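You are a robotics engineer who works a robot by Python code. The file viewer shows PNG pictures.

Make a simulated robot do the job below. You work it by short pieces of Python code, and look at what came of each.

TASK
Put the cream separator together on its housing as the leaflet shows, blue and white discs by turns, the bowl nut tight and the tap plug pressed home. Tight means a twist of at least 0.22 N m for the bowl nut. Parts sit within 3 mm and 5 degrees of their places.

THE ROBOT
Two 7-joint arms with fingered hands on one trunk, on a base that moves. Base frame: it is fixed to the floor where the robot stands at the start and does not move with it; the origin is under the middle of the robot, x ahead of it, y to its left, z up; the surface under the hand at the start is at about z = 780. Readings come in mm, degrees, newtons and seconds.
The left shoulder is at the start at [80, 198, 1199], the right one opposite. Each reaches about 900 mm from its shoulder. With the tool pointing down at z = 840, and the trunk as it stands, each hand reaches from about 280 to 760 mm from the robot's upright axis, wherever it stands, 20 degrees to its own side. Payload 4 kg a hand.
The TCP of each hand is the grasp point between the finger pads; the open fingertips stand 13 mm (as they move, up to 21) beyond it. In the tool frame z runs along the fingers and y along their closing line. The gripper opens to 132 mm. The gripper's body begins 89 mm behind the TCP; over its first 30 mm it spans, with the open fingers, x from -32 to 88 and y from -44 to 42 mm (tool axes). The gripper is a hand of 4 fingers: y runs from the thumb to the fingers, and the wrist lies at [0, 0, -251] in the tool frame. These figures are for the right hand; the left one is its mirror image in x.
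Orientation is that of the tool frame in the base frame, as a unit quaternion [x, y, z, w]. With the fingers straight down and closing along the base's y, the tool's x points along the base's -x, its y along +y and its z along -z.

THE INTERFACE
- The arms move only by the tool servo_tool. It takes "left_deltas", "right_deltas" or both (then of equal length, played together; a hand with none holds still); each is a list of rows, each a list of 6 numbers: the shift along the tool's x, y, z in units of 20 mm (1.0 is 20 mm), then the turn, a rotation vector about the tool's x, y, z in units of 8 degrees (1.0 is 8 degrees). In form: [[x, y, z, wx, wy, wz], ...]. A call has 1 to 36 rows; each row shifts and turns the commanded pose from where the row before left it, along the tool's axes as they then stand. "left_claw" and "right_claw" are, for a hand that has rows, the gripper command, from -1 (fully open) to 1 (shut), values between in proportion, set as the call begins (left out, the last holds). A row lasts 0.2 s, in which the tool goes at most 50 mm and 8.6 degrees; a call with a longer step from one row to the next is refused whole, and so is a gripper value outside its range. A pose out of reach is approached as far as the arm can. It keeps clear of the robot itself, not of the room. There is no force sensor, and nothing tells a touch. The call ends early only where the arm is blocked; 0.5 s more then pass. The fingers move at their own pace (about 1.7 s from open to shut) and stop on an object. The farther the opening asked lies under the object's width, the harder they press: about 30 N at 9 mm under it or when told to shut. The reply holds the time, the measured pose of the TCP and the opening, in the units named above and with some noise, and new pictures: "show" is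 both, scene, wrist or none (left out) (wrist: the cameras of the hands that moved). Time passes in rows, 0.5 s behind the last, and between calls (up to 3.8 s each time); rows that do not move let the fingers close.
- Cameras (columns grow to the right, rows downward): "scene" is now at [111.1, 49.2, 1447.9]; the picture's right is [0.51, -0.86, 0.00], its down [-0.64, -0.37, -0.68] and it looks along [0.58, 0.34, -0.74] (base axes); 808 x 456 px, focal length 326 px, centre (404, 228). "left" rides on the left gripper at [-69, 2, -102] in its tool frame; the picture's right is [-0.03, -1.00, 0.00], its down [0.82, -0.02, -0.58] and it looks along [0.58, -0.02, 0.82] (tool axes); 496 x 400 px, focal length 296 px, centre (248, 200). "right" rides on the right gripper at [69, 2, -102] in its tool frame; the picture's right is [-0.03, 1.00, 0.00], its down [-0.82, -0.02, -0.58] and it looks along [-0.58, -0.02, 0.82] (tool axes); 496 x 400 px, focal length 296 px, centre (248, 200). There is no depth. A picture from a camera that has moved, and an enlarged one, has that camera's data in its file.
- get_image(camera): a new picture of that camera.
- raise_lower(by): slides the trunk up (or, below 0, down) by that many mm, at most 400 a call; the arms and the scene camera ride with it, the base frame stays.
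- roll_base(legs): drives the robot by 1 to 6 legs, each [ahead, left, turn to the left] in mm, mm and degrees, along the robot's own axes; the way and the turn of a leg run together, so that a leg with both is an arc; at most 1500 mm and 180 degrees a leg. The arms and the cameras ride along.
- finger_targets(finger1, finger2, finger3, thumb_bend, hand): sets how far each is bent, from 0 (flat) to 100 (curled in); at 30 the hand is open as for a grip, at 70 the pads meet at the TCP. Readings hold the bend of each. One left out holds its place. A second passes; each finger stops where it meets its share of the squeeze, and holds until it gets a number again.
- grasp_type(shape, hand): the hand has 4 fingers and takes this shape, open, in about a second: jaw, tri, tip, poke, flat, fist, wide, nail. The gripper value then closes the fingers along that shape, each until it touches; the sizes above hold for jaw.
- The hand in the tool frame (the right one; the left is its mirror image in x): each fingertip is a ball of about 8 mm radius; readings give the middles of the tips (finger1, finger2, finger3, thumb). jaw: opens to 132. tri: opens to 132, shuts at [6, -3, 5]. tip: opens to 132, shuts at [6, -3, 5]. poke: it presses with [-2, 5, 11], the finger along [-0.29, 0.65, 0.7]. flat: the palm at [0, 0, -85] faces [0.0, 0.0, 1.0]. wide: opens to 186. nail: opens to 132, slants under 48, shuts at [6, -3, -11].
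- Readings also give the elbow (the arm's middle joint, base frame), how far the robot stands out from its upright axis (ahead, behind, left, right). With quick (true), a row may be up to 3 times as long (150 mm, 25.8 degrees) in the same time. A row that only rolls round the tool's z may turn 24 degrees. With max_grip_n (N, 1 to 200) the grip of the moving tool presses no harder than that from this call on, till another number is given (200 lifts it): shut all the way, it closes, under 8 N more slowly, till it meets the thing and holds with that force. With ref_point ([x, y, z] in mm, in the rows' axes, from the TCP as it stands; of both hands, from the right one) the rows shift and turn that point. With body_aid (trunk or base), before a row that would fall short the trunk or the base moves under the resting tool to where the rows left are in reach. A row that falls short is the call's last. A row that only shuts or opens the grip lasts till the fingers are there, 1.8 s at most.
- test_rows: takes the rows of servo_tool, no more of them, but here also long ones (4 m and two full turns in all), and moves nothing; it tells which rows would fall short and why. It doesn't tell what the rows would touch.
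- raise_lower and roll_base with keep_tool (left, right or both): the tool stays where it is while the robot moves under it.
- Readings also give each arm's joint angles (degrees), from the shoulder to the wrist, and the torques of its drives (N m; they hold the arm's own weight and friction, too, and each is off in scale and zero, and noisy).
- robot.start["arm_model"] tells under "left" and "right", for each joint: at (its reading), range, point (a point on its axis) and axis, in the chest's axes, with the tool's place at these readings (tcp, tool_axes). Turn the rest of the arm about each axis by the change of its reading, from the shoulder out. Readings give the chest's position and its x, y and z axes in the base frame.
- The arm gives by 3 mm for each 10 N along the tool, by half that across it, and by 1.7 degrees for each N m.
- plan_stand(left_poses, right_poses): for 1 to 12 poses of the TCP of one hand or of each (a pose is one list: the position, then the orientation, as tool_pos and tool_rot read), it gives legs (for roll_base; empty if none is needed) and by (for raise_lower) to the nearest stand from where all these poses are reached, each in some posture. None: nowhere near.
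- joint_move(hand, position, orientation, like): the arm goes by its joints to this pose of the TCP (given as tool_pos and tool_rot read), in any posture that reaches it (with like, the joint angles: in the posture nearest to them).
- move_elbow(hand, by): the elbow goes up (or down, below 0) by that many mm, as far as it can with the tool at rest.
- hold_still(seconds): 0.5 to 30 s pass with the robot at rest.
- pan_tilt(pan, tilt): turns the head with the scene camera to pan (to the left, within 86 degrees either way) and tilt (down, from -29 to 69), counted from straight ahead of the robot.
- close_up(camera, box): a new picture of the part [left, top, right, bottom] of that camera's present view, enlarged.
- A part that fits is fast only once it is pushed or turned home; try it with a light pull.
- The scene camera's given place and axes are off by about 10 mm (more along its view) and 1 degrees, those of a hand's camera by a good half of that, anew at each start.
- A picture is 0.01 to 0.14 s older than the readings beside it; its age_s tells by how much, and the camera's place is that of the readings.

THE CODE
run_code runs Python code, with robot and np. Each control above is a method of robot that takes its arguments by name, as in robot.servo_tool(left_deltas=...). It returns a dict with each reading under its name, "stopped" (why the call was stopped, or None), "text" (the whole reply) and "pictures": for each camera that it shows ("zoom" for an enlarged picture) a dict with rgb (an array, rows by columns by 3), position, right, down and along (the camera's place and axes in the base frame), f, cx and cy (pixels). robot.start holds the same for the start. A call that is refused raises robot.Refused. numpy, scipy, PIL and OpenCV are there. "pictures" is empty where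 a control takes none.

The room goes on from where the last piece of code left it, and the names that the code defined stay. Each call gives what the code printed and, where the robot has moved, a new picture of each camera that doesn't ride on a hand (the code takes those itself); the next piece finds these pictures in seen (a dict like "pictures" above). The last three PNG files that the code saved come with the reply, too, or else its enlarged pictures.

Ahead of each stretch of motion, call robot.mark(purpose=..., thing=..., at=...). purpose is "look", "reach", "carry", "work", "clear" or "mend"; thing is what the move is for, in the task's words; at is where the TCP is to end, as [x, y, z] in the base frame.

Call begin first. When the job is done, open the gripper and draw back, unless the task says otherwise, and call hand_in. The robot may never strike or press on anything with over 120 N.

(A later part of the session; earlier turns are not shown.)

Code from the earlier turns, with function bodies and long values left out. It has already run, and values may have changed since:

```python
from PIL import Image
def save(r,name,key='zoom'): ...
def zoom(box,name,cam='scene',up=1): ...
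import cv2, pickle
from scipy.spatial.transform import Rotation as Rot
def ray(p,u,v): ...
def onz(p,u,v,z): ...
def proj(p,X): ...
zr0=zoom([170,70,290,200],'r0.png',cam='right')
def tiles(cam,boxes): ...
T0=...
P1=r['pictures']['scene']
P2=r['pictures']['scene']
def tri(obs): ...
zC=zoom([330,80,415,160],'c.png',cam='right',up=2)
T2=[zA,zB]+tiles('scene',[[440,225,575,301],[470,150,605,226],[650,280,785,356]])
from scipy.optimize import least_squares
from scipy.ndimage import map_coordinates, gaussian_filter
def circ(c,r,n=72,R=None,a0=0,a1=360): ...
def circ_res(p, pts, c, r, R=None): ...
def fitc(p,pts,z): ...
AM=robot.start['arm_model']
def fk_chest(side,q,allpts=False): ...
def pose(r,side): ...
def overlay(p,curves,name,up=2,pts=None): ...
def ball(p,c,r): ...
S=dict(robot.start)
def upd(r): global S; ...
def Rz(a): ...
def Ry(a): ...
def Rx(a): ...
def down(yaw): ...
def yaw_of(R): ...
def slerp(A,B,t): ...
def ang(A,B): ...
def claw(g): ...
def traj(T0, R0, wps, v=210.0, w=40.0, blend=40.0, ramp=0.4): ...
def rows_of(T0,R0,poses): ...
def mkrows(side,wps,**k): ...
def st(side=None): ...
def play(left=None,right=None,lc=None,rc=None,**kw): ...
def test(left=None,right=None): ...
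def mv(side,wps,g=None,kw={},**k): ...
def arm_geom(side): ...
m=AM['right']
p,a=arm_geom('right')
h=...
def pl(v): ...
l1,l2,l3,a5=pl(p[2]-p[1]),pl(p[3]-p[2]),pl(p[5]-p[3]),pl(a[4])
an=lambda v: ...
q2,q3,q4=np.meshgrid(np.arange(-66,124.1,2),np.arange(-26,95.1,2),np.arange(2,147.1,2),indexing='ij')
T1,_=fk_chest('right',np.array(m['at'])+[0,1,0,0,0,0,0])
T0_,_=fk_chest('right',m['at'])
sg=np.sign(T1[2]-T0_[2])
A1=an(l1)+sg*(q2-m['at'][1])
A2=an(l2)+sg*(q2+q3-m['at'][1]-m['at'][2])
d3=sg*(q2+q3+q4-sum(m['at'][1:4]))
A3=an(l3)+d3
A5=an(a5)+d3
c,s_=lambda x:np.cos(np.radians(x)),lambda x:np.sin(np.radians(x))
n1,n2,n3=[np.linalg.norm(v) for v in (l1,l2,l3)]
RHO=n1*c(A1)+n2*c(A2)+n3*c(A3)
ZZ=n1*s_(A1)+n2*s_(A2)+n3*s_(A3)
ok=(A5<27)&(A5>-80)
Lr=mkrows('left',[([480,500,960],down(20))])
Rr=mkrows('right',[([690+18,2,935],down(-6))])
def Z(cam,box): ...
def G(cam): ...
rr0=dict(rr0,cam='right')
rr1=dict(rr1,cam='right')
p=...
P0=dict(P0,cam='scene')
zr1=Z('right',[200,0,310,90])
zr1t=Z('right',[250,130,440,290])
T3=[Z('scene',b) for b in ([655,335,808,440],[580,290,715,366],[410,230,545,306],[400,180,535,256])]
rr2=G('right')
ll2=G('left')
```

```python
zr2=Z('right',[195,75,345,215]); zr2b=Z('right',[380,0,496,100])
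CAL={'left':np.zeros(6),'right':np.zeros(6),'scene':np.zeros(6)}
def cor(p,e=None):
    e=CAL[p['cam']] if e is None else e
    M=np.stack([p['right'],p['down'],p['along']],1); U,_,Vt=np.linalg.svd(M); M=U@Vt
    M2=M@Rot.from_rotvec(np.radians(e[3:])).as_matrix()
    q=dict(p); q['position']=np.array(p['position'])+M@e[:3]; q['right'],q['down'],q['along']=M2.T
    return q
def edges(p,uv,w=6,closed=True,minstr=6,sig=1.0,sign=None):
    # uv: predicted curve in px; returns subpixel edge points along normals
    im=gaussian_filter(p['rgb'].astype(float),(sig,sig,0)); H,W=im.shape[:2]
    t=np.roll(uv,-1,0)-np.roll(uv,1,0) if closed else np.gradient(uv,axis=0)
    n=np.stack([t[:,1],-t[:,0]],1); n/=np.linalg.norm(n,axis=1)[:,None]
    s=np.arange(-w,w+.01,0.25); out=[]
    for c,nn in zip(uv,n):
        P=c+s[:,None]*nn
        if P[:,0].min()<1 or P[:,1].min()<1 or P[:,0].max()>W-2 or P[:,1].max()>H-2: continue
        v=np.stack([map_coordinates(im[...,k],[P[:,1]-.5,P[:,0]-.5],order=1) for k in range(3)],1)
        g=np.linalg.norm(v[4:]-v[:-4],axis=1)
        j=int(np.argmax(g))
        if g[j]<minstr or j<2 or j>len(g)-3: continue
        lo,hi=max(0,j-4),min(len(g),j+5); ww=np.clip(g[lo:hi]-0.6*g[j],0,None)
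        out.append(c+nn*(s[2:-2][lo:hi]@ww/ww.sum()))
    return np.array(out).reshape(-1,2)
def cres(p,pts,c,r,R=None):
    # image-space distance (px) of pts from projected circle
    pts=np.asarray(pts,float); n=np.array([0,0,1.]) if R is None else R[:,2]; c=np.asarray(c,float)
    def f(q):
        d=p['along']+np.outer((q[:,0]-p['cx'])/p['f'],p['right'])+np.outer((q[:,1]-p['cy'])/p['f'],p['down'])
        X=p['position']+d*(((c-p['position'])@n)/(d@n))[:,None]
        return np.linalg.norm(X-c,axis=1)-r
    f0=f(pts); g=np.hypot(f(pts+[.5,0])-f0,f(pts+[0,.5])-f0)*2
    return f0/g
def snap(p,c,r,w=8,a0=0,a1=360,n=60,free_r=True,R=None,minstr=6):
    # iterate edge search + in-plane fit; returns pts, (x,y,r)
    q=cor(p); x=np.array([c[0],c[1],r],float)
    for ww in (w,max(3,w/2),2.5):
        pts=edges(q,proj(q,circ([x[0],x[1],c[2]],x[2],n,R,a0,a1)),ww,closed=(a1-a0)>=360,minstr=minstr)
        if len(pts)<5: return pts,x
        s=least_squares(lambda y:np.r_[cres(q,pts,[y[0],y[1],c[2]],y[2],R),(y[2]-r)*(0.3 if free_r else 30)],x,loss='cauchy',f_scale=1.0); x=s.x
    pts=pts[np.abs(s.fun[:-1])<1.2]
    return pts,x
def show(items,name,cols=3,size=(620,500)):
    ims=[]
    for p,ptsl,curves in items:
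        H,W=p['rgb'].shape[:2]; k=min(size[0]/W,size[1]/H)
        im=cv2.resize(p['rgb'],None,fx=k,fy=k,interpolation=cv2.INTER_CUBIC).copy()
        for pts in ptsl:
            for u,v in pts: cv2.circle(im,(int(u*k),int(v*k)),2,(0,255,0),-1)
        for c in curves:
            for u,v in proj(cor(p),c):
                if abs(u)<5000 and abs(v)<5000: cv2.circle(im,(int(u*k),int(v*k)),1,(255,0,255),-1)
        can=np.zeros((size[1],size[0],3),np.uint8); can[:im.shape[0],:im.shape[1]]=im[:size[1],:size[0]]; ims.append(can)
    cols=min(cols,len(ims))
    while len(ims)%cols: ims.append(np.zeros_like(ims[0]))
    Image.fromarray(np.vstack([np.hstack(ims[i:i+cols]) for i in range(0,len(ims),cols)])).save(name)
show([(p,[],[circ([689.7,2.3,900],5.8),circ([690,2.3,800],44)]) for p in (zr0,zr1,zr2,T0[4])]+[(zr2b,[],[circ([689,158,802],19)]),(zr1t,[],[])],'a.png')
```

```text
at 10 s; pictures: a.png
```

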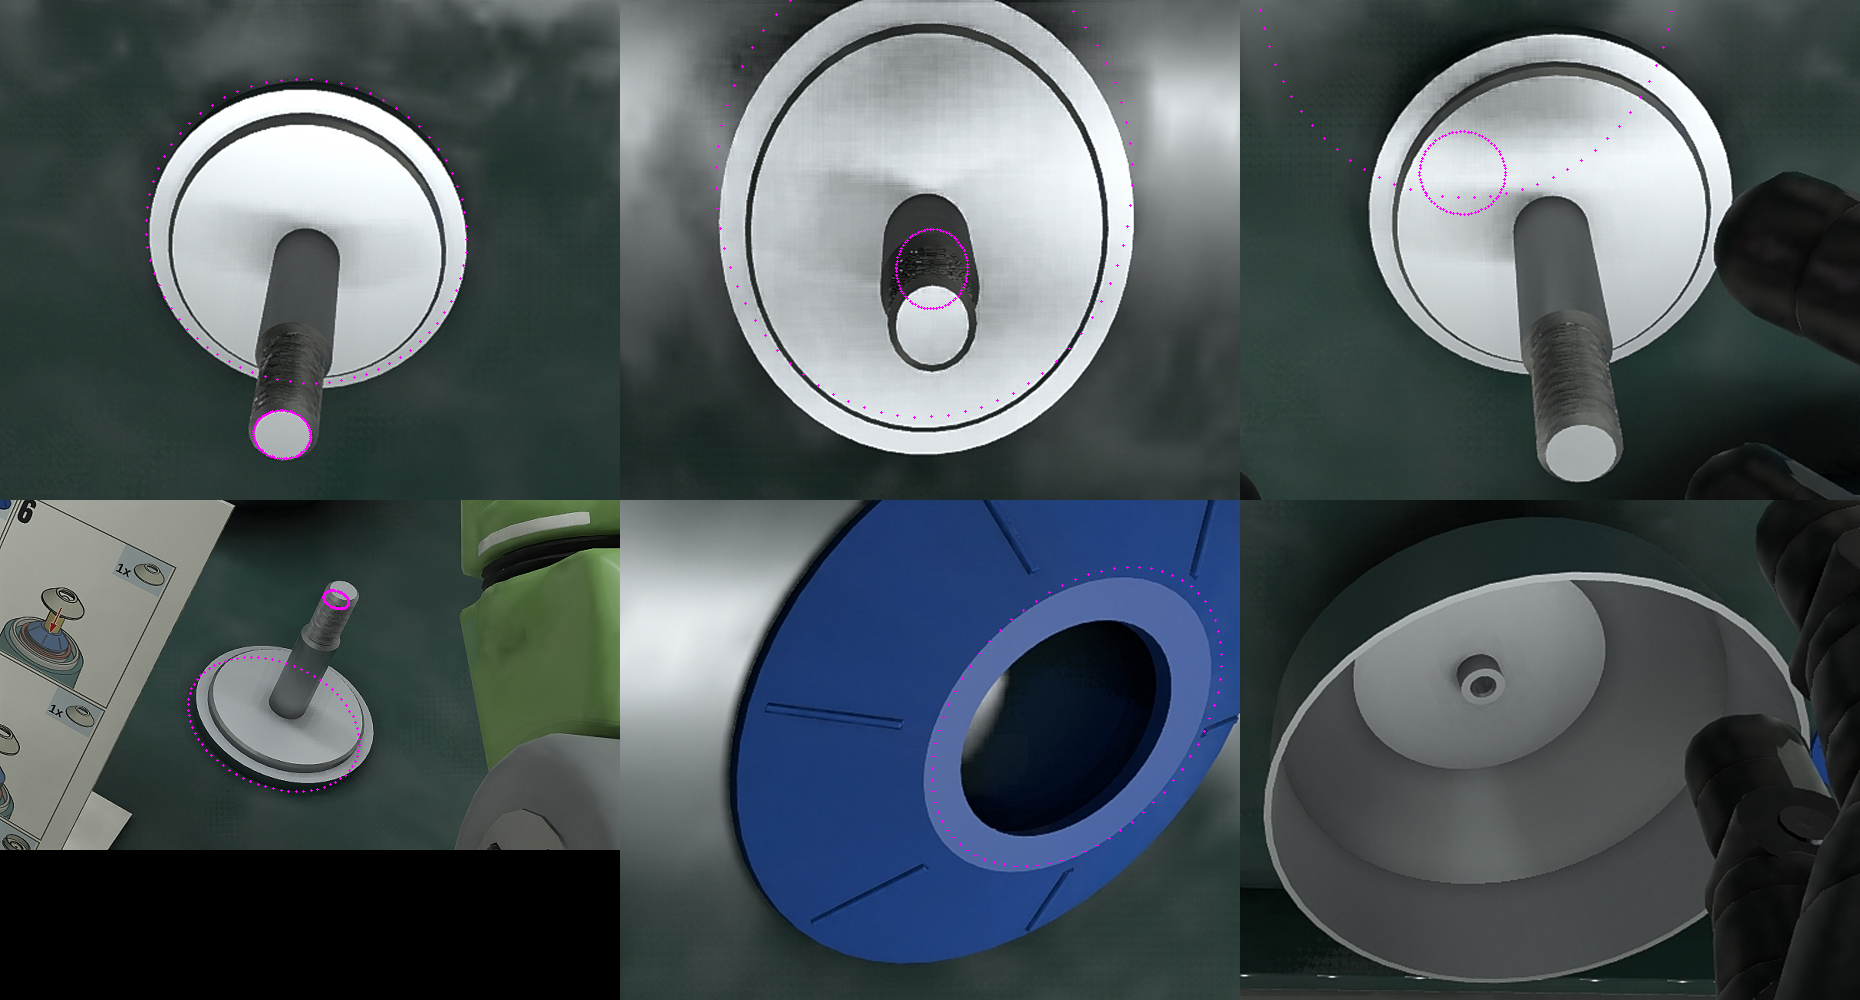

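```python
for p,top,bs in ((zr0,(283,434),(307,238)),(zr1,(932-620,325),(926-620,215)),(zr2,(1581-1240,453),(1550-1240,204))):
    print(p['position'],p['f'],p['cx'],p['cy'],p.get('age_s'),onz(p,top[0]/1.25,top[1]/1.25,900),onz(p,bs[0]/1.25,bs[1]/1.25,795))
print(onz(rr2,(1548-992)/2,402/2,900),onz(rr2,(1532-992)/2,263/2,795))
zr3=Z('right',[195,75,345,215])
show([(zr3,[],[circ([689.7,2.3,900],5.8),circ([690,2.3,800],44)]),(zr2,[],[])],'a.png')
```

```text
[ 567.    25.  1097.3] 911.6 303.4 400.0 0.124 [689.4   2.5 900. ] [690.5   2.  795. ]
[ 647.3    2.3 1196.7] 1316.7 216.9 888.9 0.102 [697.9   1.3 900. ] [694.    2.3 795. ]
[ 637.1   10.4 1038.3] 846.4 185.1 357.1 0.119 [738.4  15.  900. ] [739.8  16.2 795. ]
[737.7  14.7 900. ] [739.3  16.3 795. ]
at 10 s; pictures: a.png
```

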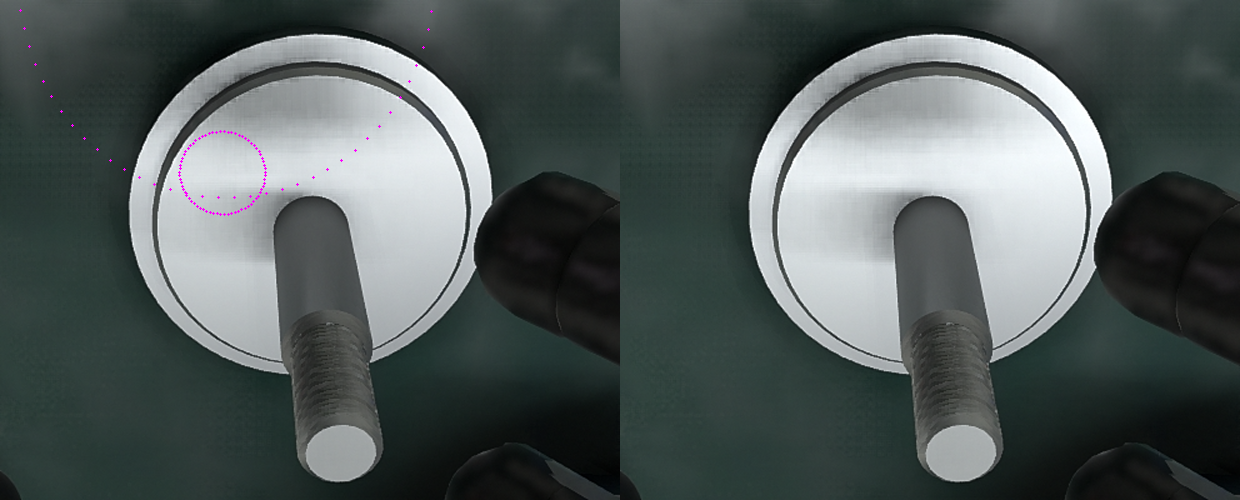

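```python
Lr=mkrows('left',[([440,580,975],down(0)),([440,660,1000],down(-50))])
test(Lr)
robot.mark(purpose="reach", thing="bowl base with spindle", at=[757,14,863])
play(left=Lr)
zr3=Z('right',[195,75,345,215])
r=upd(robot.roll_base(legs=[[55,22,0]]))
st()
rr4=G('right'); ll4=G('left'); zr4=Z('right',[175,35,325,175])
Image.fromarray(cv2.resize(np.hstack([ll4['rgb'],rr4['rgb']]),None,fx=2,fy=2)).save('a.png')
show([(p,[],[circ([738.5,15,900],5.8),circ([739.5,16,795],44)]) for p in (zr3,zr4)],'b.png')
```

```text
left 11 every row is in reach
left fingertips at the last pose, as now bent (base frame): [[508.0, 690.0, 996.0], [485.0, 717.0, 996.0], [372.0, 621.0, 996.0], [395.0, 594.0, 996.0]]
left [500.2 673.1 999. ] yaw -49.8 tilt 0.5 gap 132.0 bend [30.0, 30.0, 30.0, 30.0] q [ 65.  11.  74.  26. 122. 146. 103.] elb [ 343.  415. 1177.]
right [766.5  17.1 935.5] yaw -6.0 tilt 0.3 gap 56.1 bend [53.0, 53.0, 53.0, 53.0] q [-23.  47.  10.  48. 131. 133.  63.] elb [ 467.  -70. 1143.]
t 14.9 base [134.6, 57.9, -6.3] chest z 1320.3 stopped None
at 15 s; pictures: scene, a.png, b.png
```

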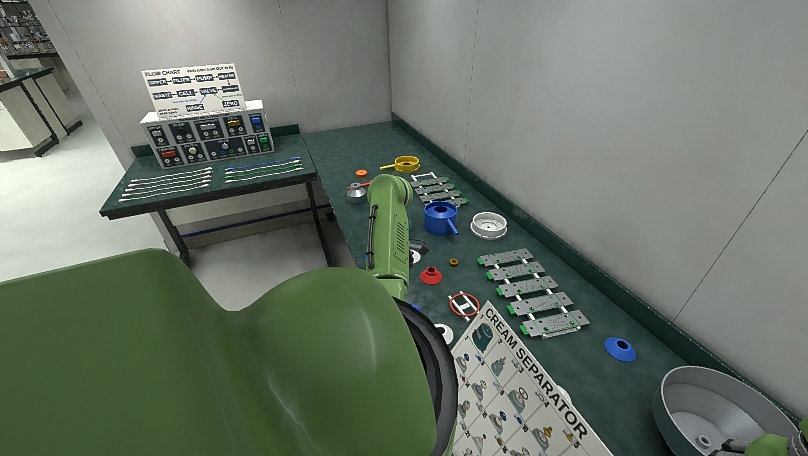

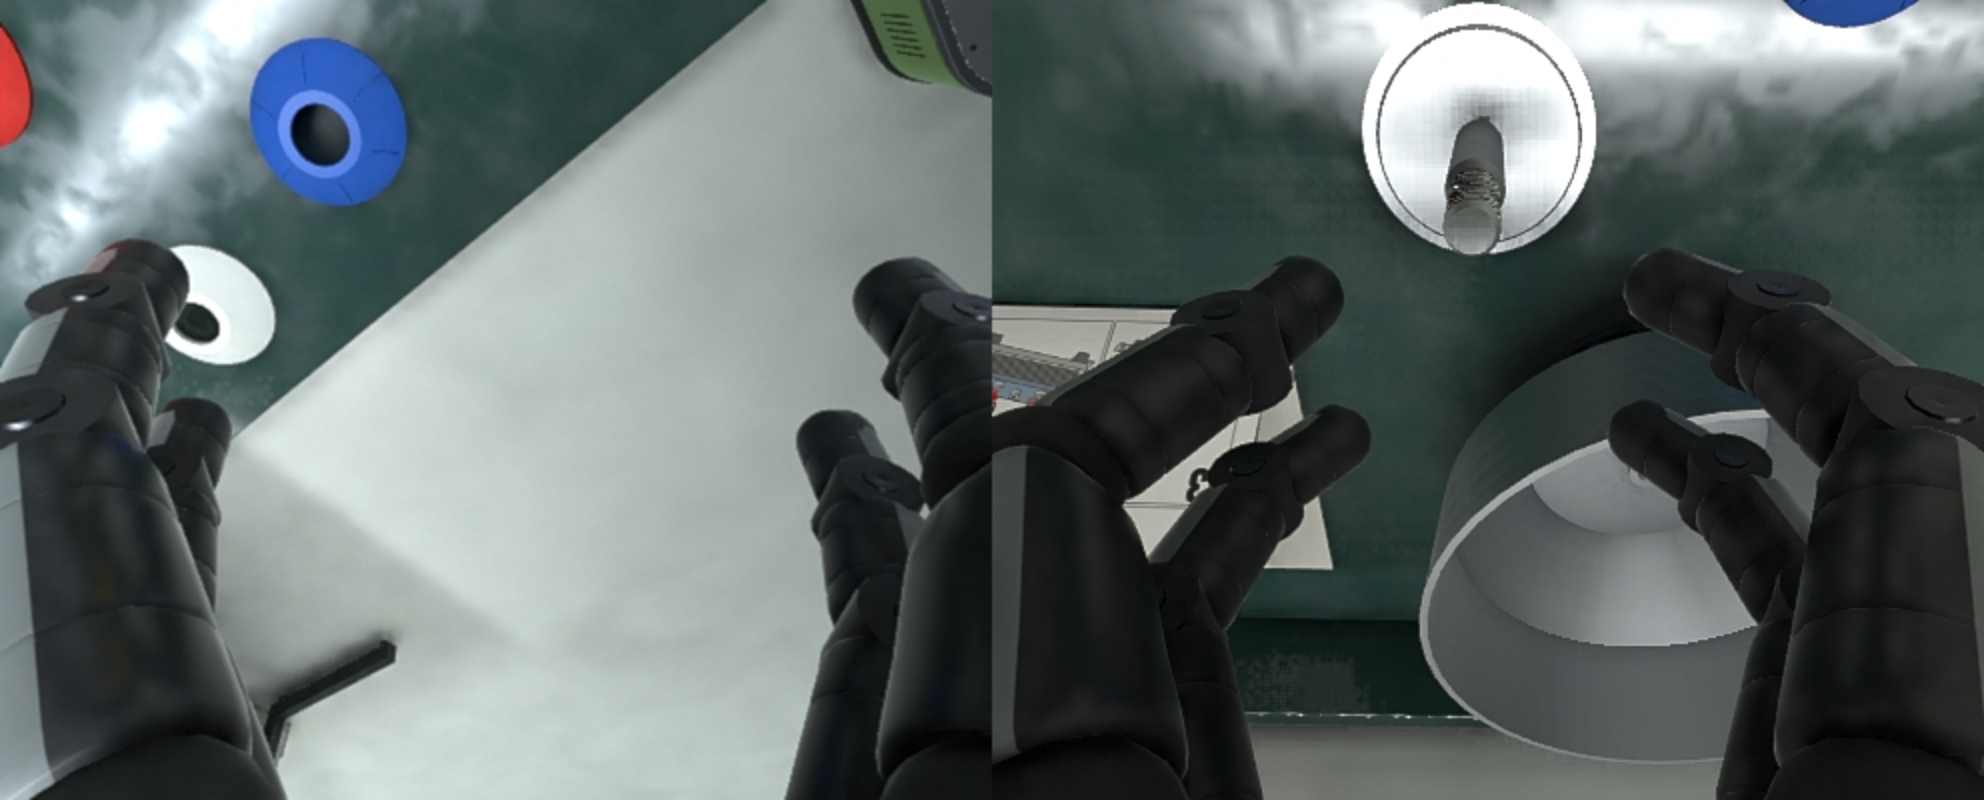

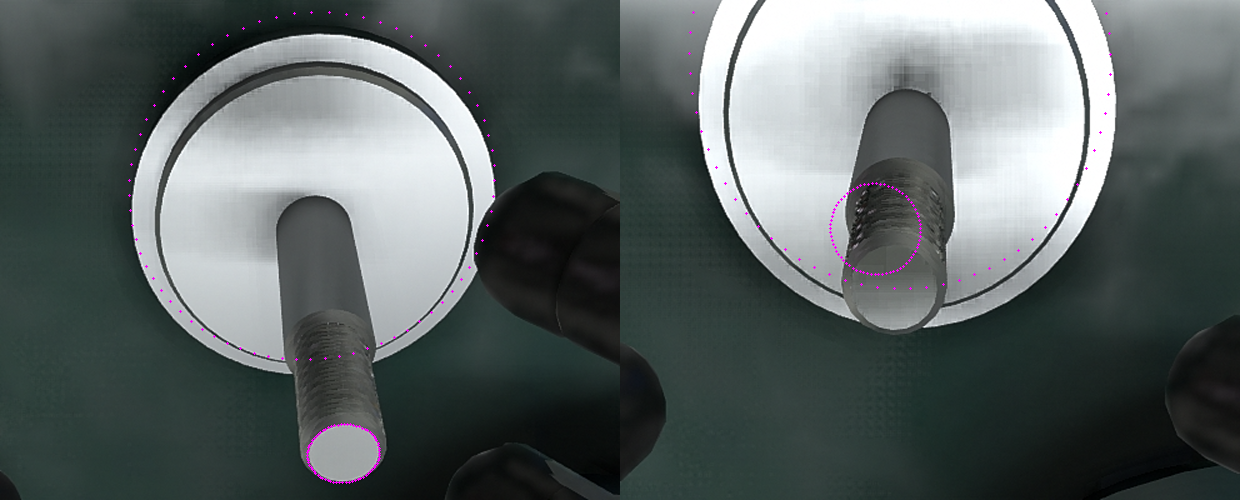

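```python
zr4=Z('right',[170,0,330,135]); zr4t=Z('right',[205,160,440,390])
OBS=[]  # (picture, pts, obj, circle)
PAR={}
def addobs(p,pts,obj,cn):
    if len(pts): OBS.append((p,np.asarray(pts,float),obj,cn))
def snap_at(p,uv,z,r,**k):
    c=onz(cor(p),uv[0],uv[1],z); return snap(p,c,r,**k)
items=[]
for p,obj,top,bs in ((zr0,'sp0',(283,434),None),(zr1,'sp0',(312,325),None),(zr2,'sp1',(341,453),None),(zr4,'sp1',None,None)):
    uv=np.array(top)/1.25 if top else proj(p,onz(rr4,(1470-992)/2,228/2,888))
    a,x=snap_at(p,uv,888,6.1,w=6); 
    c=onz(p,*uv,888); 
    b,y=snap(p,[c[0],c[1],790],44,w=16)
    print(obj,x,y,len(a),len(b)); addobs(p,a,obj,'sp_top'); addobs(p,b,obj,'sp_out'); items.append((p,[a,b],[]))
for p in (zC,zr2b):
    a,x=snap(p,[689,157.5,802],18.8,w=10); b,y=snap(p,[x[0],x[1],802],13.8,w=4); c,z=snap(p,[x[0],x[1],783],37.8,w=8)
    print(x,y,z); items.append((p,[a,b,c],[]))
    addobs(p,a,'b4','d_top');addobs(p,b,'b4','d_hole');addobs(p,c,'b4','d_rim')
show(items,'a.png')
show([(p,[],[]) for p in (zr1t,zr4t,T3[0],T0[3],T0[4],T3[1])],'b.png')
```

```text
sp0 [697.4   1.1   6.2] [696.4   1.8  45.1] 60 58
sp0 [700.    1.3   6.2] [699.1   1.8  45.5] 60 53
sp1 [747.4  15.4   6.2] [746.5  15.9  45.1] 60 54
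sp1 [750.5  15.3   6.2] [749.7  16.   45.5] 37 58
[688.8 157.5  18.8] [688.8 157.5  13.8] [688.7 157.7  37.7]
[689.9 156.9  18.9] [689.8 156.9  13.8] [689.7 157.   37.7]
at 15 s; pictures: a.png, b.png
```

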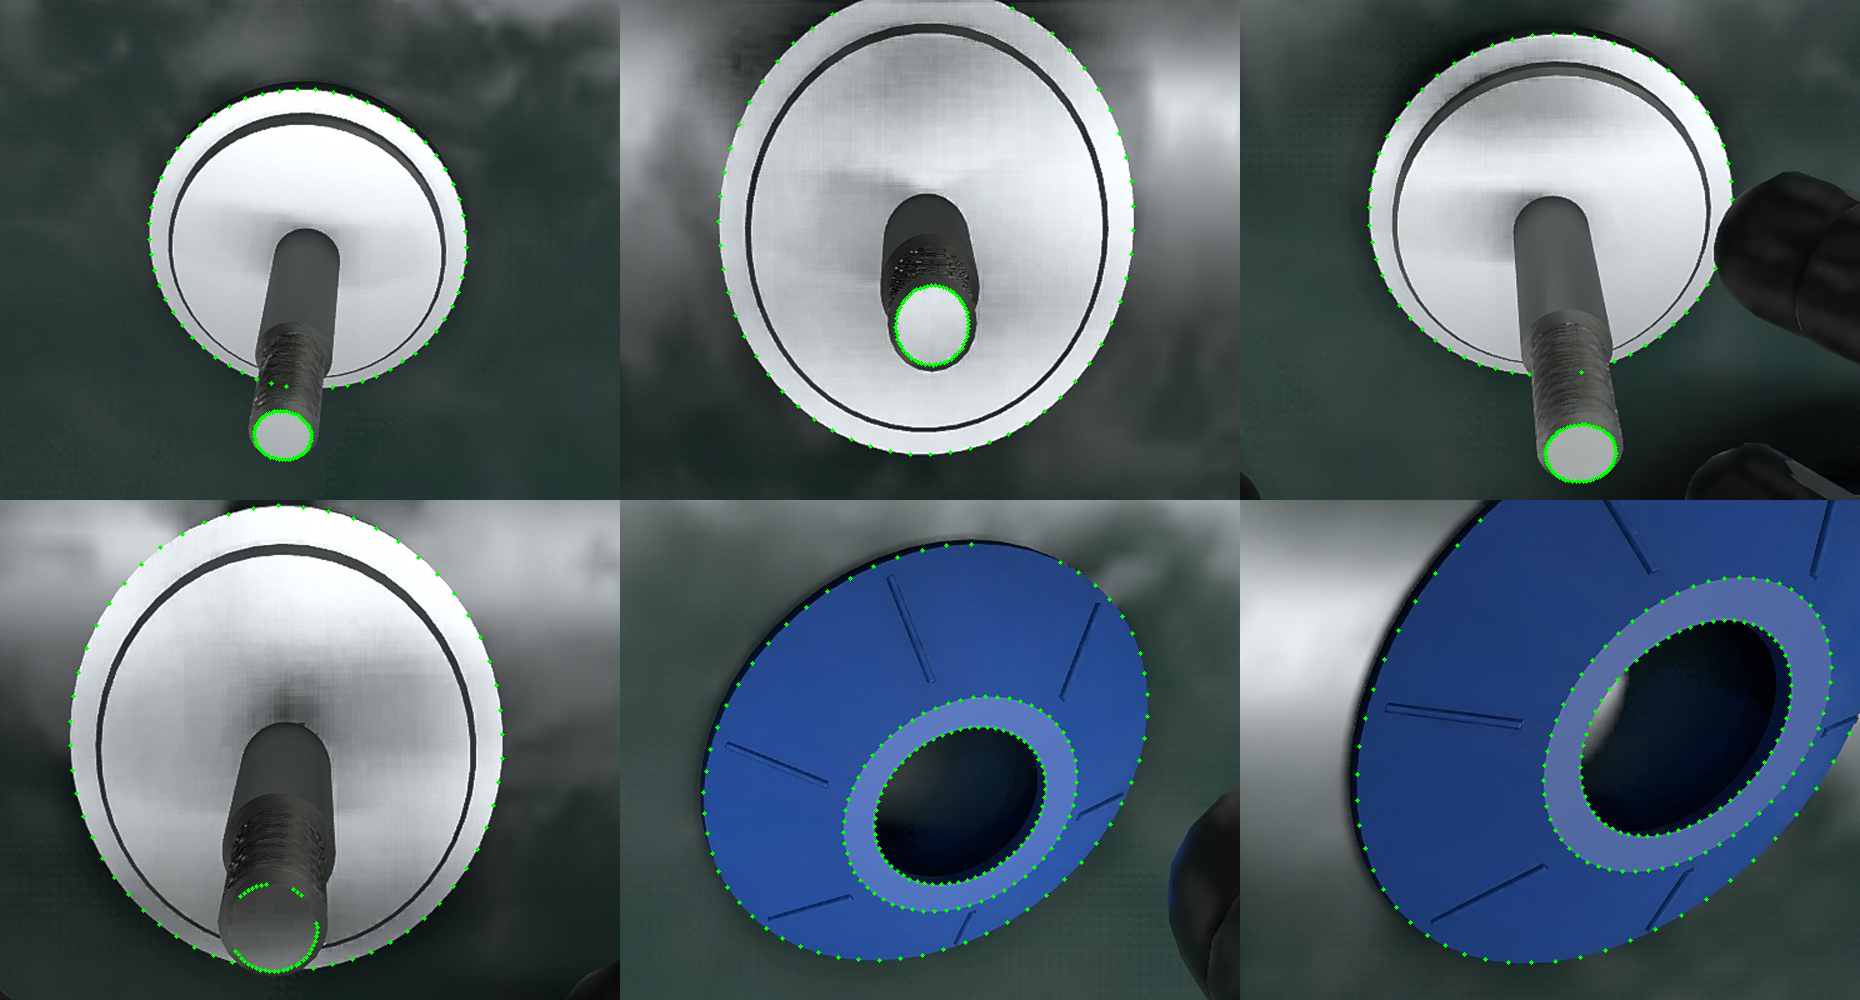

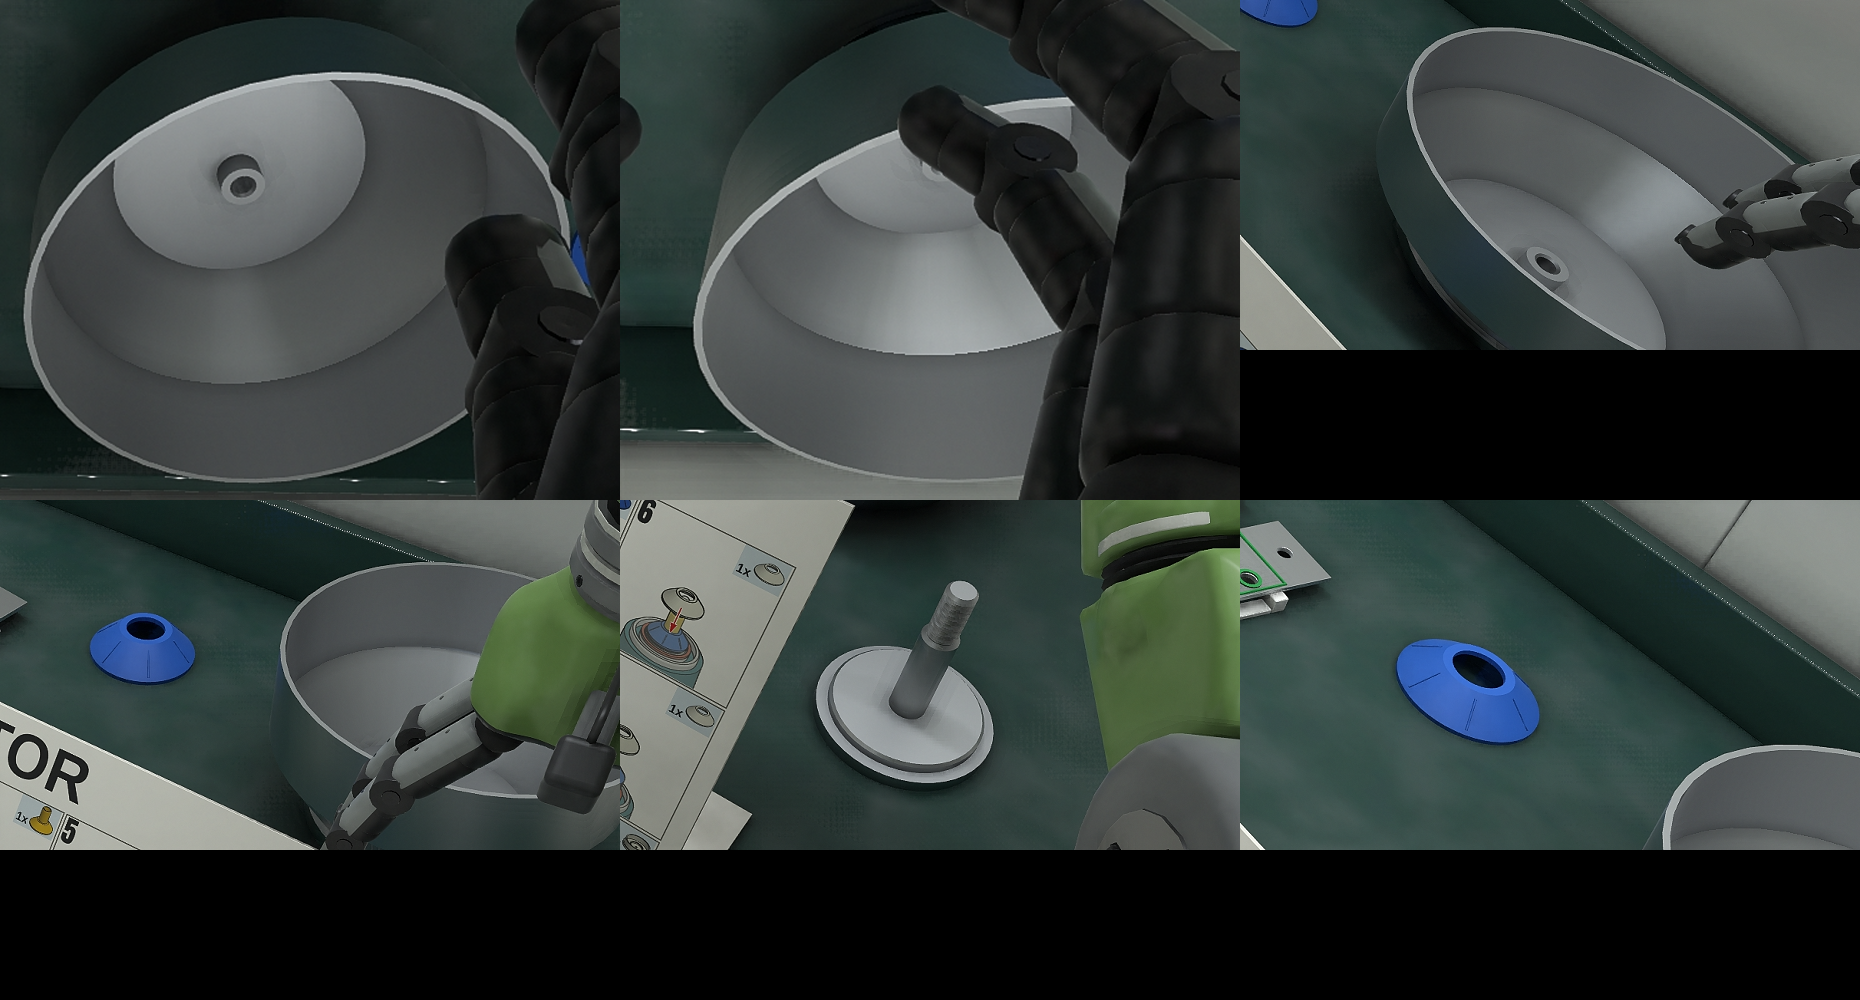

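```python
CIR={'sp_top':[6.2,886],'sp_out':[45.3,787],'d_top':[19,800],'d_hole':[14,800],'d_rim':[38,781],'tk_out':[105,885],'tk_noz':[9,810]}
POS={'sp0':[698,2],'sp1':[749,15],'b4':[689,157],'b3':[992,311],'tank':[890,90]}
items=[]
k8=808/620
def init_snap(p,pts,z,w=5,**k):
    x,_=fitc(cor(p),pts,z); return snap(p,[x[0],x[1],z],x[2],w=w,**k)
for p,pts in ((zr1t,np.array([(24,315),(330,72),(570,235),(250,483),(100,160),(440,435)])/1.25),
              (zr4t,(np.array([(693,330),(850,135),(1050,98),(950,482),(730,230),(760,425)])-[620,0])/1.25),
              (T3[0],(np.array([(1406,90),(1510,27),(1700,92),(1440,200),(1620,343)])-[1240,0])*k8),
              (T0[3],(np.array([(280,650),(430,561),(530,573),(350,738),(510,790)])-[0,500])*k8)):
    a,x=init_snap(p,pts,885,w=3,n=120); print(x); items.append((p,[a],[])); addobs(p,a,'tank','tk_out')
for p,uv in ((zr1t,(243/1.25,185/1.25)),(T3[0],((1547-1240)*k8,264*k8))):
    a,x=snap_at(p,uv,810,9,w=3); print('noz',x); items.append((p,[a],[])); addobs(p,a,'tank','tk_noz')
for p,uv in ((T0[3],(145*k8,127*k8)),(T3[1],((1479-1240)*k8,170*k8))):
    a,x=snap_at(p,uv,801,14,w=4); c,z=snap(p,[x[0],x[1],782],38,w=4); print(x,z); items.append((p,[a,c],[])); addobs(p,a,'b3','d_hole'); addobs(p,c,'b3','d_rim')
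a,x=snap_at(T0[4],((961-620)*k8,92*k8),886,6.2,w=3); b,y=snap_at(T0[4],((905-620)*k8,214*k8),787,45.3,w=5); print(x,y)
items.append((T0[4],[a,b],[])); addobs(T0[4],a,'sp0','sp_top'); addobs(T0[4],b,'sp0','sp_out')
show(items,'a.png')
TIPS=[]  # (cam, picture, T,R, tips, pts)
def tipres(p,T,R,tip,pts,r=8.0):
    c=T+R@np.array(tip); d=p['along']+np.outer((pts[:,0]-p['cx'])/p['f'],p['right'])+np.outer((pts[:,1]-p['cy'])/p['f'],p['down'])
    d/=np.linalg.norm(d,axis=1)[:,None]; v=c-p['position']
    return np.linalg.norm(np.cross(d,v),axis=1)-r
T,R=pose(S,'right'); zs=[Z('right',b) for b in ([120,110,220,250],[285,110,385,250])]
ims=[]
for z in zs:
    z2=dict(z); z2['rgb']=np.clip((z['rgb']/255.)**0.55*255,0,255).astype(np.uint8)
    ims.append((z2,[],[ball(z,T+R@np.array(f),8) for f in S['right_fingertips']]))
show(ims,'b.png',size=(992,800))
```

```text
[930.9  87.8 116.7]
[942.3  87.1 121.6]
[957.4  79.2 122.6]
[960.4  87.5 117.1]
noz [910.9  83.    8.6]
noz [935.9  82.9   9. ]
[1012.2  313.    14. ] [1012.1  312.7   38.5]
[1024.2  312.5   14.2] [1023.9  312.2   38.7]
[712.6  -0.5   6.4] [711.7  -1.7  46.9]
at 15 s; pictures: a.png, b.png
```

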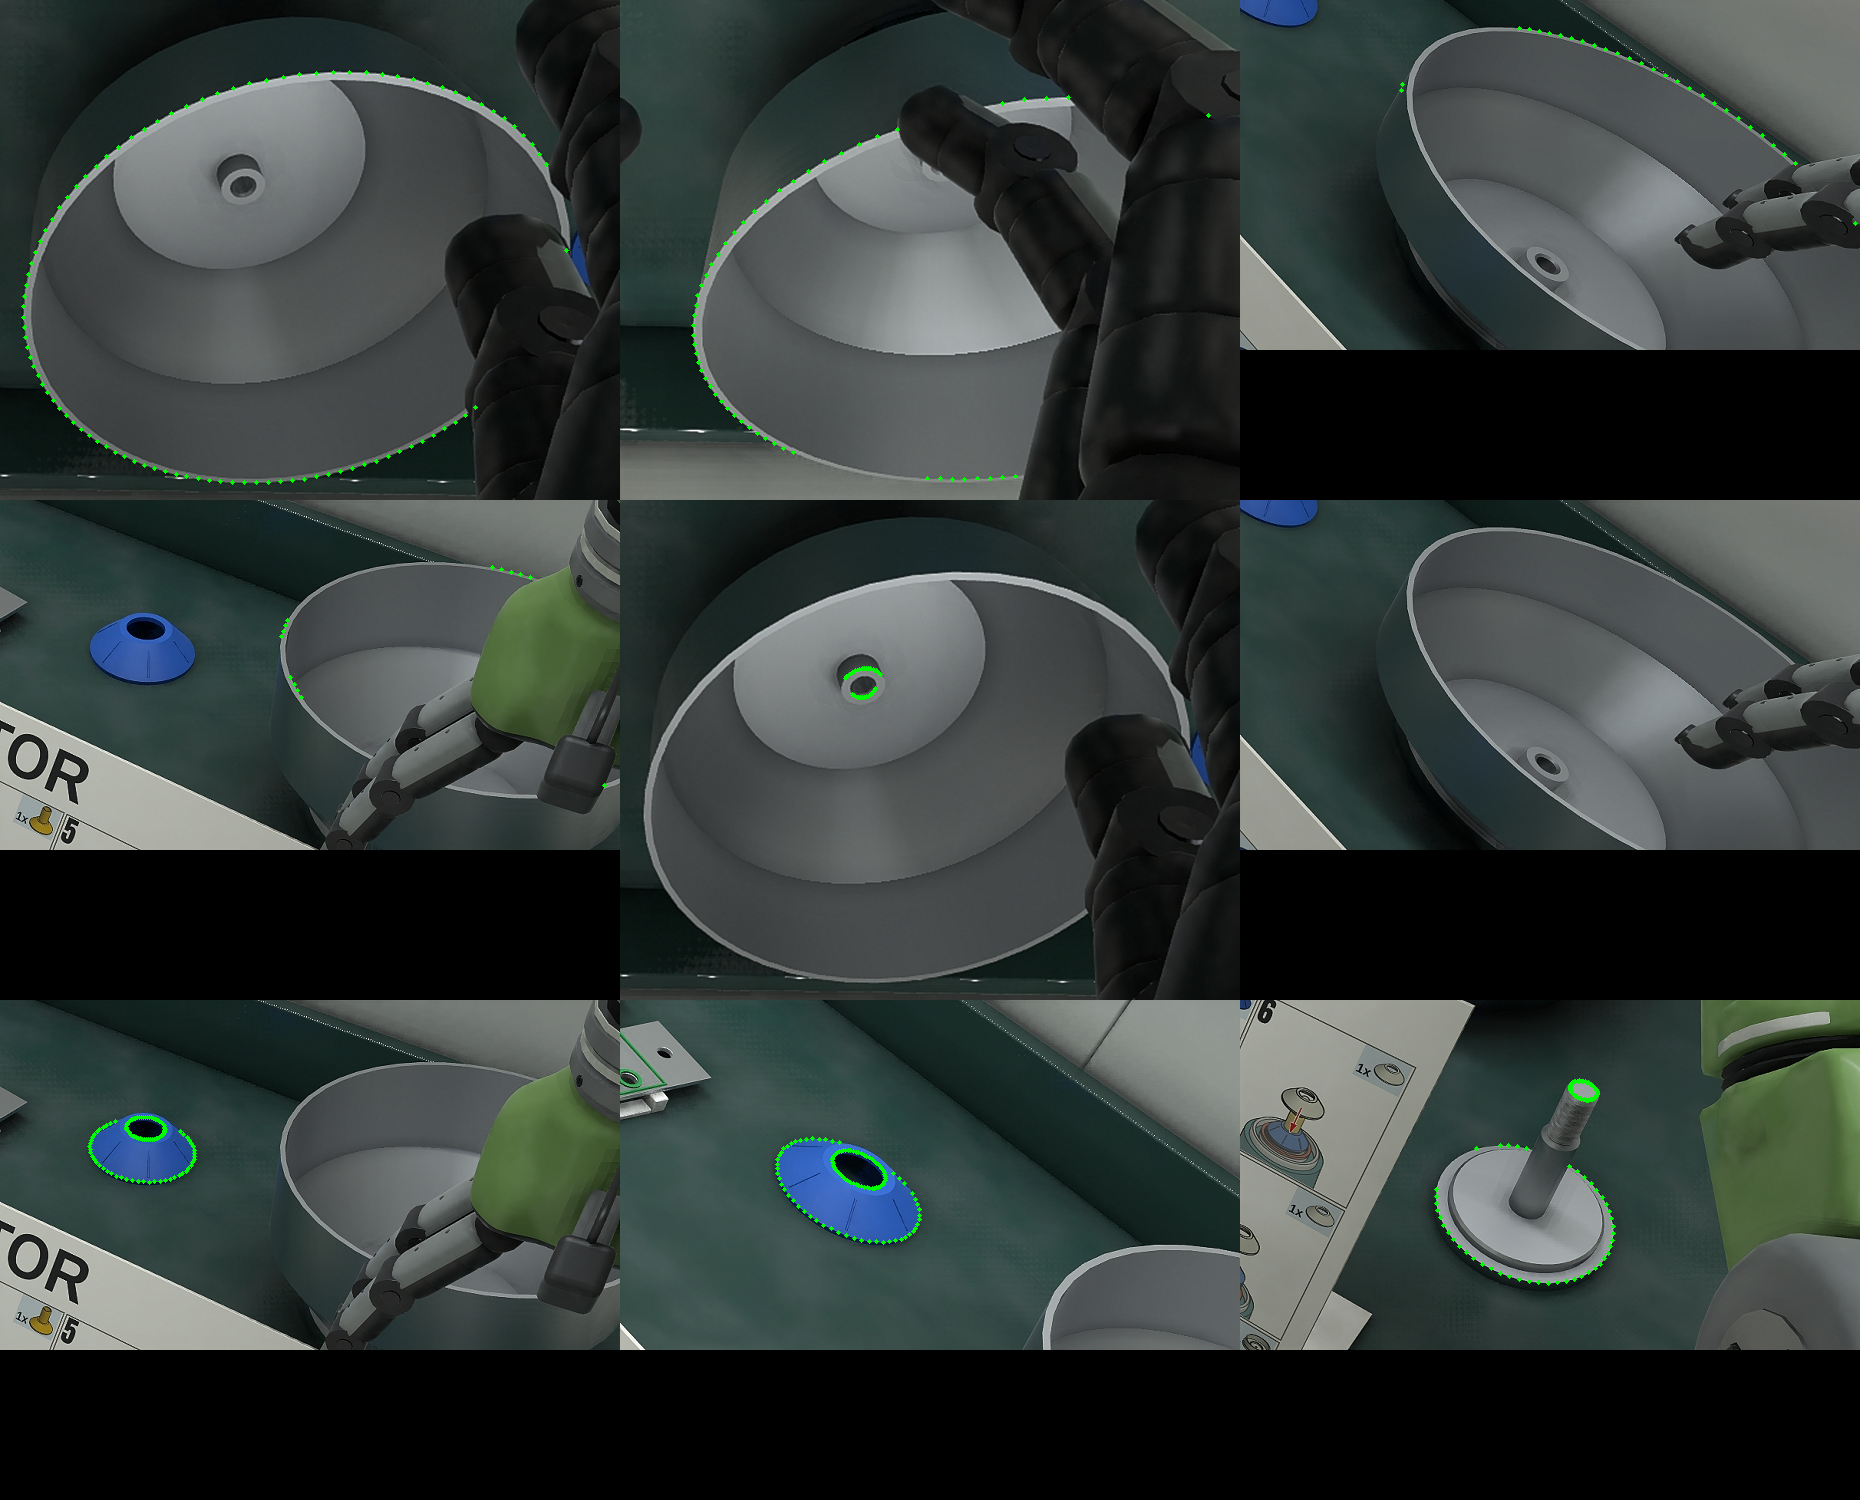

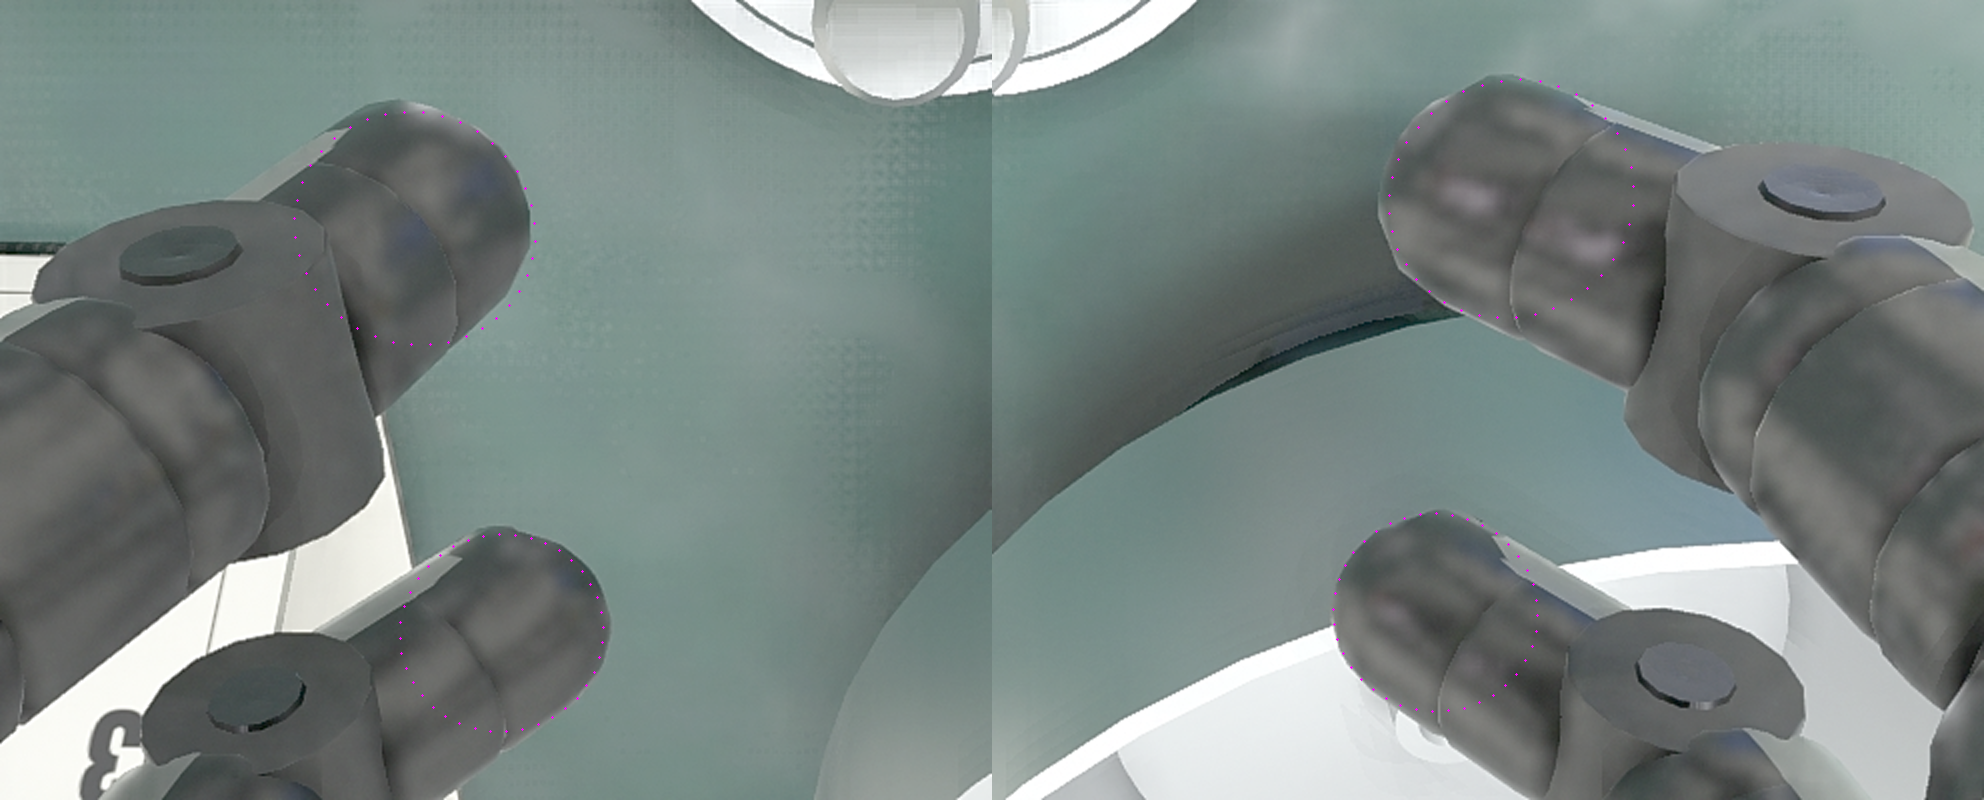

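```python
OBS=[o for o in OBS if not (o[3]=='tk_noz' or (o[3]=='tk_out' and o[0]['cam']=='scene'))]
addobs(T3[0],(np.array([(1406,90),(1510,27),(1700,102),(1438,198),(1600,333),(1790,163)])-[1240,0])*k8,'tank','tk_out')
CIR.pop('tk_noz')
def tip_obs(side,zs,tips):
    T,R=pose(S,side); out=[]
    for z in zs:
        z2=dict(z); z2['rgb']=np.clip((z['rgb']/255.)**0.55*255,0,255).astype(np.uint8); q=cor(z2)
        for f in tips:
            c=T+R@np.array(f); B=ball(q,c,8); uv=proj(q,B); cu=proj(q,c)
            if not(0<cu[0]<496 and 0<cu[1]<400): continue
            # direction of the finger in the picture
            fd=proj(q,c+R@np.array([0,-np.sign(f[1])*0.45,0.9])*3)-cu; fd/=np.linalg.norm(fd)
            pts=edges(q,uv,9,minstr=8)
            pts=pts[((pts-cu)@fd)/np.linalg.norm(pts-cu,axis=1)>0.15]
            out.append((z,T,R,f,pts))
    return out
TIPS=tip_obs('right',zs,[[sx*18,sy*36.05,5] for sx in (1,-1) for sy in (1,-1)])
print([len(t[4]) for t in TIPS])
PRI={'scene':np.array([6,6,10,1,1,1.]),'left':np.array([3.5,3.5,5,.6,.6,.6]),'right':np.array([3.5,3.5,5,.6,.6,.6])}
def BA(verbose=True):
    cams=['left','right','scene']; cn=sorted({o[3] for o in OBS}); on=sorted({o[2] for o in OBS})
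    x0=np.r_[np.concatenate([CAL[c] for c in cams]),np.concatenate([CIR[c] for c in cn]),np.concatenate([POS[o] for o in on])].astype(float)
    def unpack(x):
        return ({c:x[6*i:6*i+6] for i,c in enumerate(cams)},{c:x[18+2*i:20+2*i] for i,c in enumerate(cn)},{o:x[18+2*len(cn)+2*i:20+2*len(cn)+2*i] for i,o in enumerate(on)})
    def res(x,sep=False):
        ca,ci,po=unpack(x); out=[]; cache={}
        for p,pts,o,c in OBS:
            if id(p) not in cache: cache[id(p)]=cor(p,ca[p['cam']])
            r=cres(cache[id(p)],pts,[*po[o],ci[c][1]],ci[c][0])
            out.append(r if sep else r/0.5*np.sqrt(4/max(len(pts),4))*min(1,1000/p['f']))
        for p,T,R,f,pts in TIPS:
            r=tipres(cor(p,ca[p['cam']]),T,R,f,pts); out.append(r if sep else r/0.3*np.sqrt(2/max(len(pts),2)))
        if sep: return out
        out+= [ca[c]/PRI[c] for c in cams]
        return np.concatenate(out)
    s=least_squares(res,x0,loss='soft_l1',f_scale=1.0,x_scale='jac')
    ca,ci,po=unpack(s.x); CAL.update(ca); CIR.update({k:list(v) for k,v in ci.items()}); POS.update({k:list(v) for k,v in po.items()})
    sd=np.sqrt(np.diag(np.linalg.pinv(s.jac.T@s.jac))); sa,si,so=unpack(sd)
    for c in cams: print(c,np.round(ca[c],2).tolist(),'+-',np.round(sa[c],2).tolist())
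    print('; '.join('%s r %.2f z %.1f(%.1f)'%(c,*ci[c],si[c][1]) for c in cn))
    print('; '.join('%s %.1f %.1f (%.1f)'%(o,*po[o],so[o].max()) for o in on))
    if verbose: print([round(float(np.sqrt(np.mean(r**2))),1) for r in res(s.x,True)])
CIR['tk_out']=[112,900]; POS['tank']=[915,87]
BA()
```

```text
[18, 18, 14, 18]
left [0.0, 0.0, 0.0, 0.0, 0.0, 0.0] +- [3.5, 3.5, 5.0, 0.6, 0.6, 0.6]
right [0.98, -1.34, 0.46, -0.6, -0.5, 0.07] +- [0.19, 0.19, 0.64, 0.04, 0.05, 0.05]
scene [-1.05, 4.24, 0.7, -0.01, -0.12, 0.83] +- [2.9, 2.42, 1.26, 0.15, 0.21, 0.08]
d_hole r 13.90 z 799.1(0.7); d_rim r 37.93 z 780.1(0.7); d_top r 18.94 z 799.1(0.7); sp_out r 46.97 z 779.9(0.7); sp_top r 6.46 z 881.2(0.6); tk_out r 112.03 z 899.8(0.8)
b3 1002.9 308.3 (1.5); b4 692.6 156.6 (0.4); sp0 703.3 -0.8 (0.4); sp1 753.2 14.5 (0.4); tank 921.2 81.5 (0.9)
[0.7, 0.6, 1.3, 1.7, 0.9, 1.1, 0.8, 1.2, 0.5, 0.4, 0.6, 0.3, 0.3, 0.4, 0.5, 0.9, 0.8, 1.0, 0.7, 0.7, 0.3, 1.9, 11.1, 0.3, 0.3, 0.3, 0.4]
at 15 s; pictures: none, as the robot has not moved
```

```python
OBS=OBS[:-1]
BA()
sv=(list(OBS),dict(CAL),dict(CIR),dict(POS))
OBS=[(p,a,('sp0b' if p is zr1 else o),c) if o=='sp0' else (p,a,o,c) for p,a,o,c in OBS]; POS['sp0b']=POS['sp0']
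BA()
```

```text
left [0.0, 0.0, 0.0, 0.0, 0.0, 0.0] +- [3.5, 3.5, 5.0, 0.6, 0.6, 0.6]
right [1.05, -1.33, 0.49, -0.6, -0.53, 0.12] +- [0.19, 0.19, 0.65, 0.04, 0.05, 0.05]
scene [1.08, -1.55, 1.0, -0.35, -0.26, 1.11] +- [3.39, 3.28, 1.47, 0.19, 0.25, 0.12]
d_hole r 13.89 z 799.3(0.7); d_rim r 37.89 z 780.3(0.8); d_top r 18.93 z 799.3(0.7); sp_out r 47.03 z 779.5(0.7); sp_top r 6.47 z 881.0(0.6); tk_out r 111.65 z 900.4(0.8)
b3 998.6 307.1 (1.6); b4 692.8 156.5 (0.4); sp0 703.4 -0.8 (0.4); sp1 753.4 14.5 (0.4); tank 920.7 81.0 (0.9)
[0.8, 0.7, 1.4, 1.7, 0.8, 0.9, 0.7, 1.2, 0.4, 0.3, 0.5, 0.2, 0.3, 0.3, 0.5, 0.7, 0.3, 0.2, 0.2, 0.4, 0.5, 1.3, 0.3, 0.4, 0.3, 0.4]
left [0.0, 0.0, 0.0, 0.0, 0.0, 0.0] +- [3.5, 3.5, 5.0, 0.6, 0.6, 0.6]
right [1.13, -1.46, -0.24, -0.66, -0.57, 0.37] +- [0.19, 0.2, 0.65, 0.04, 0.05, 0.06]
scene [0.77, -0.76, 0.6, -0.29, -0.22, 1.09] +- [3.38, 3.25, 1.47, 0.19, 0.25, 0.12]
d_hole r 13.87 z 800.5(0.7); d_rim r 37.86 z 781.7(0.8); d_top r 18.91 z 800.5(0.7); sp_out r 46.96 z 780.6(0.7); sp_top r 6.46 z 881.7(0.6); tk_out r 112.10 z 900.6(0.8)
b3 998.0 306.6 (1.6); b4 693.0 156.6 (0.4); sp0 702.8 -1.0 (0.4); sp0b 703.4 0.0 (0.4); sp1 753.0 14.7 (0.4); tank 921.6 80.8 (0.9)
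[0.3, 0.6, 0.5, 1.6, 0.3, 0.9, 0.5, 1.1, 0.2, 0.1, 0.3, 0.2, 0.2, 0.3, 0.4, 0.6, 0.3, 0.2, 0.2, 0.4, 0.4, 1.1, 0.4, 0.2, 0.2, 0.5]
at 15 s; pictures: none, as the robot has not moved
```

```python
Rg=down(-6)
Tg=np.array([752.3,14.8,848])-Rg@np.array([18,0,0])
r=mv('right',[(Tg,Rg,120)])
st('right')
rr5=G('right'); zr5=Z('right',[150,0,350,170]); zr5b=Z('right',[190,170,310,300])
show([(p,[],[circ([753,14.7,881.7],6.46),circ([753,14.7,780.6],47)]) for p in (rr5,zr5,zr5b)],'a.png')
```

```text
right [767.2  12.6 850.3] yaw -5.8 tilt 0.3 gap 56.1 bend [53.0, 53.0, 53.0, 53.0] q [-22.  53.  -2.  41. 144. 111.  75.] elb [ 468.  -72. 1133.]
t 16.6 base [134.2, 57.7, -6.3] chest z 1311.2 stopped None
at 17 s; pictures: scene, a.png
```

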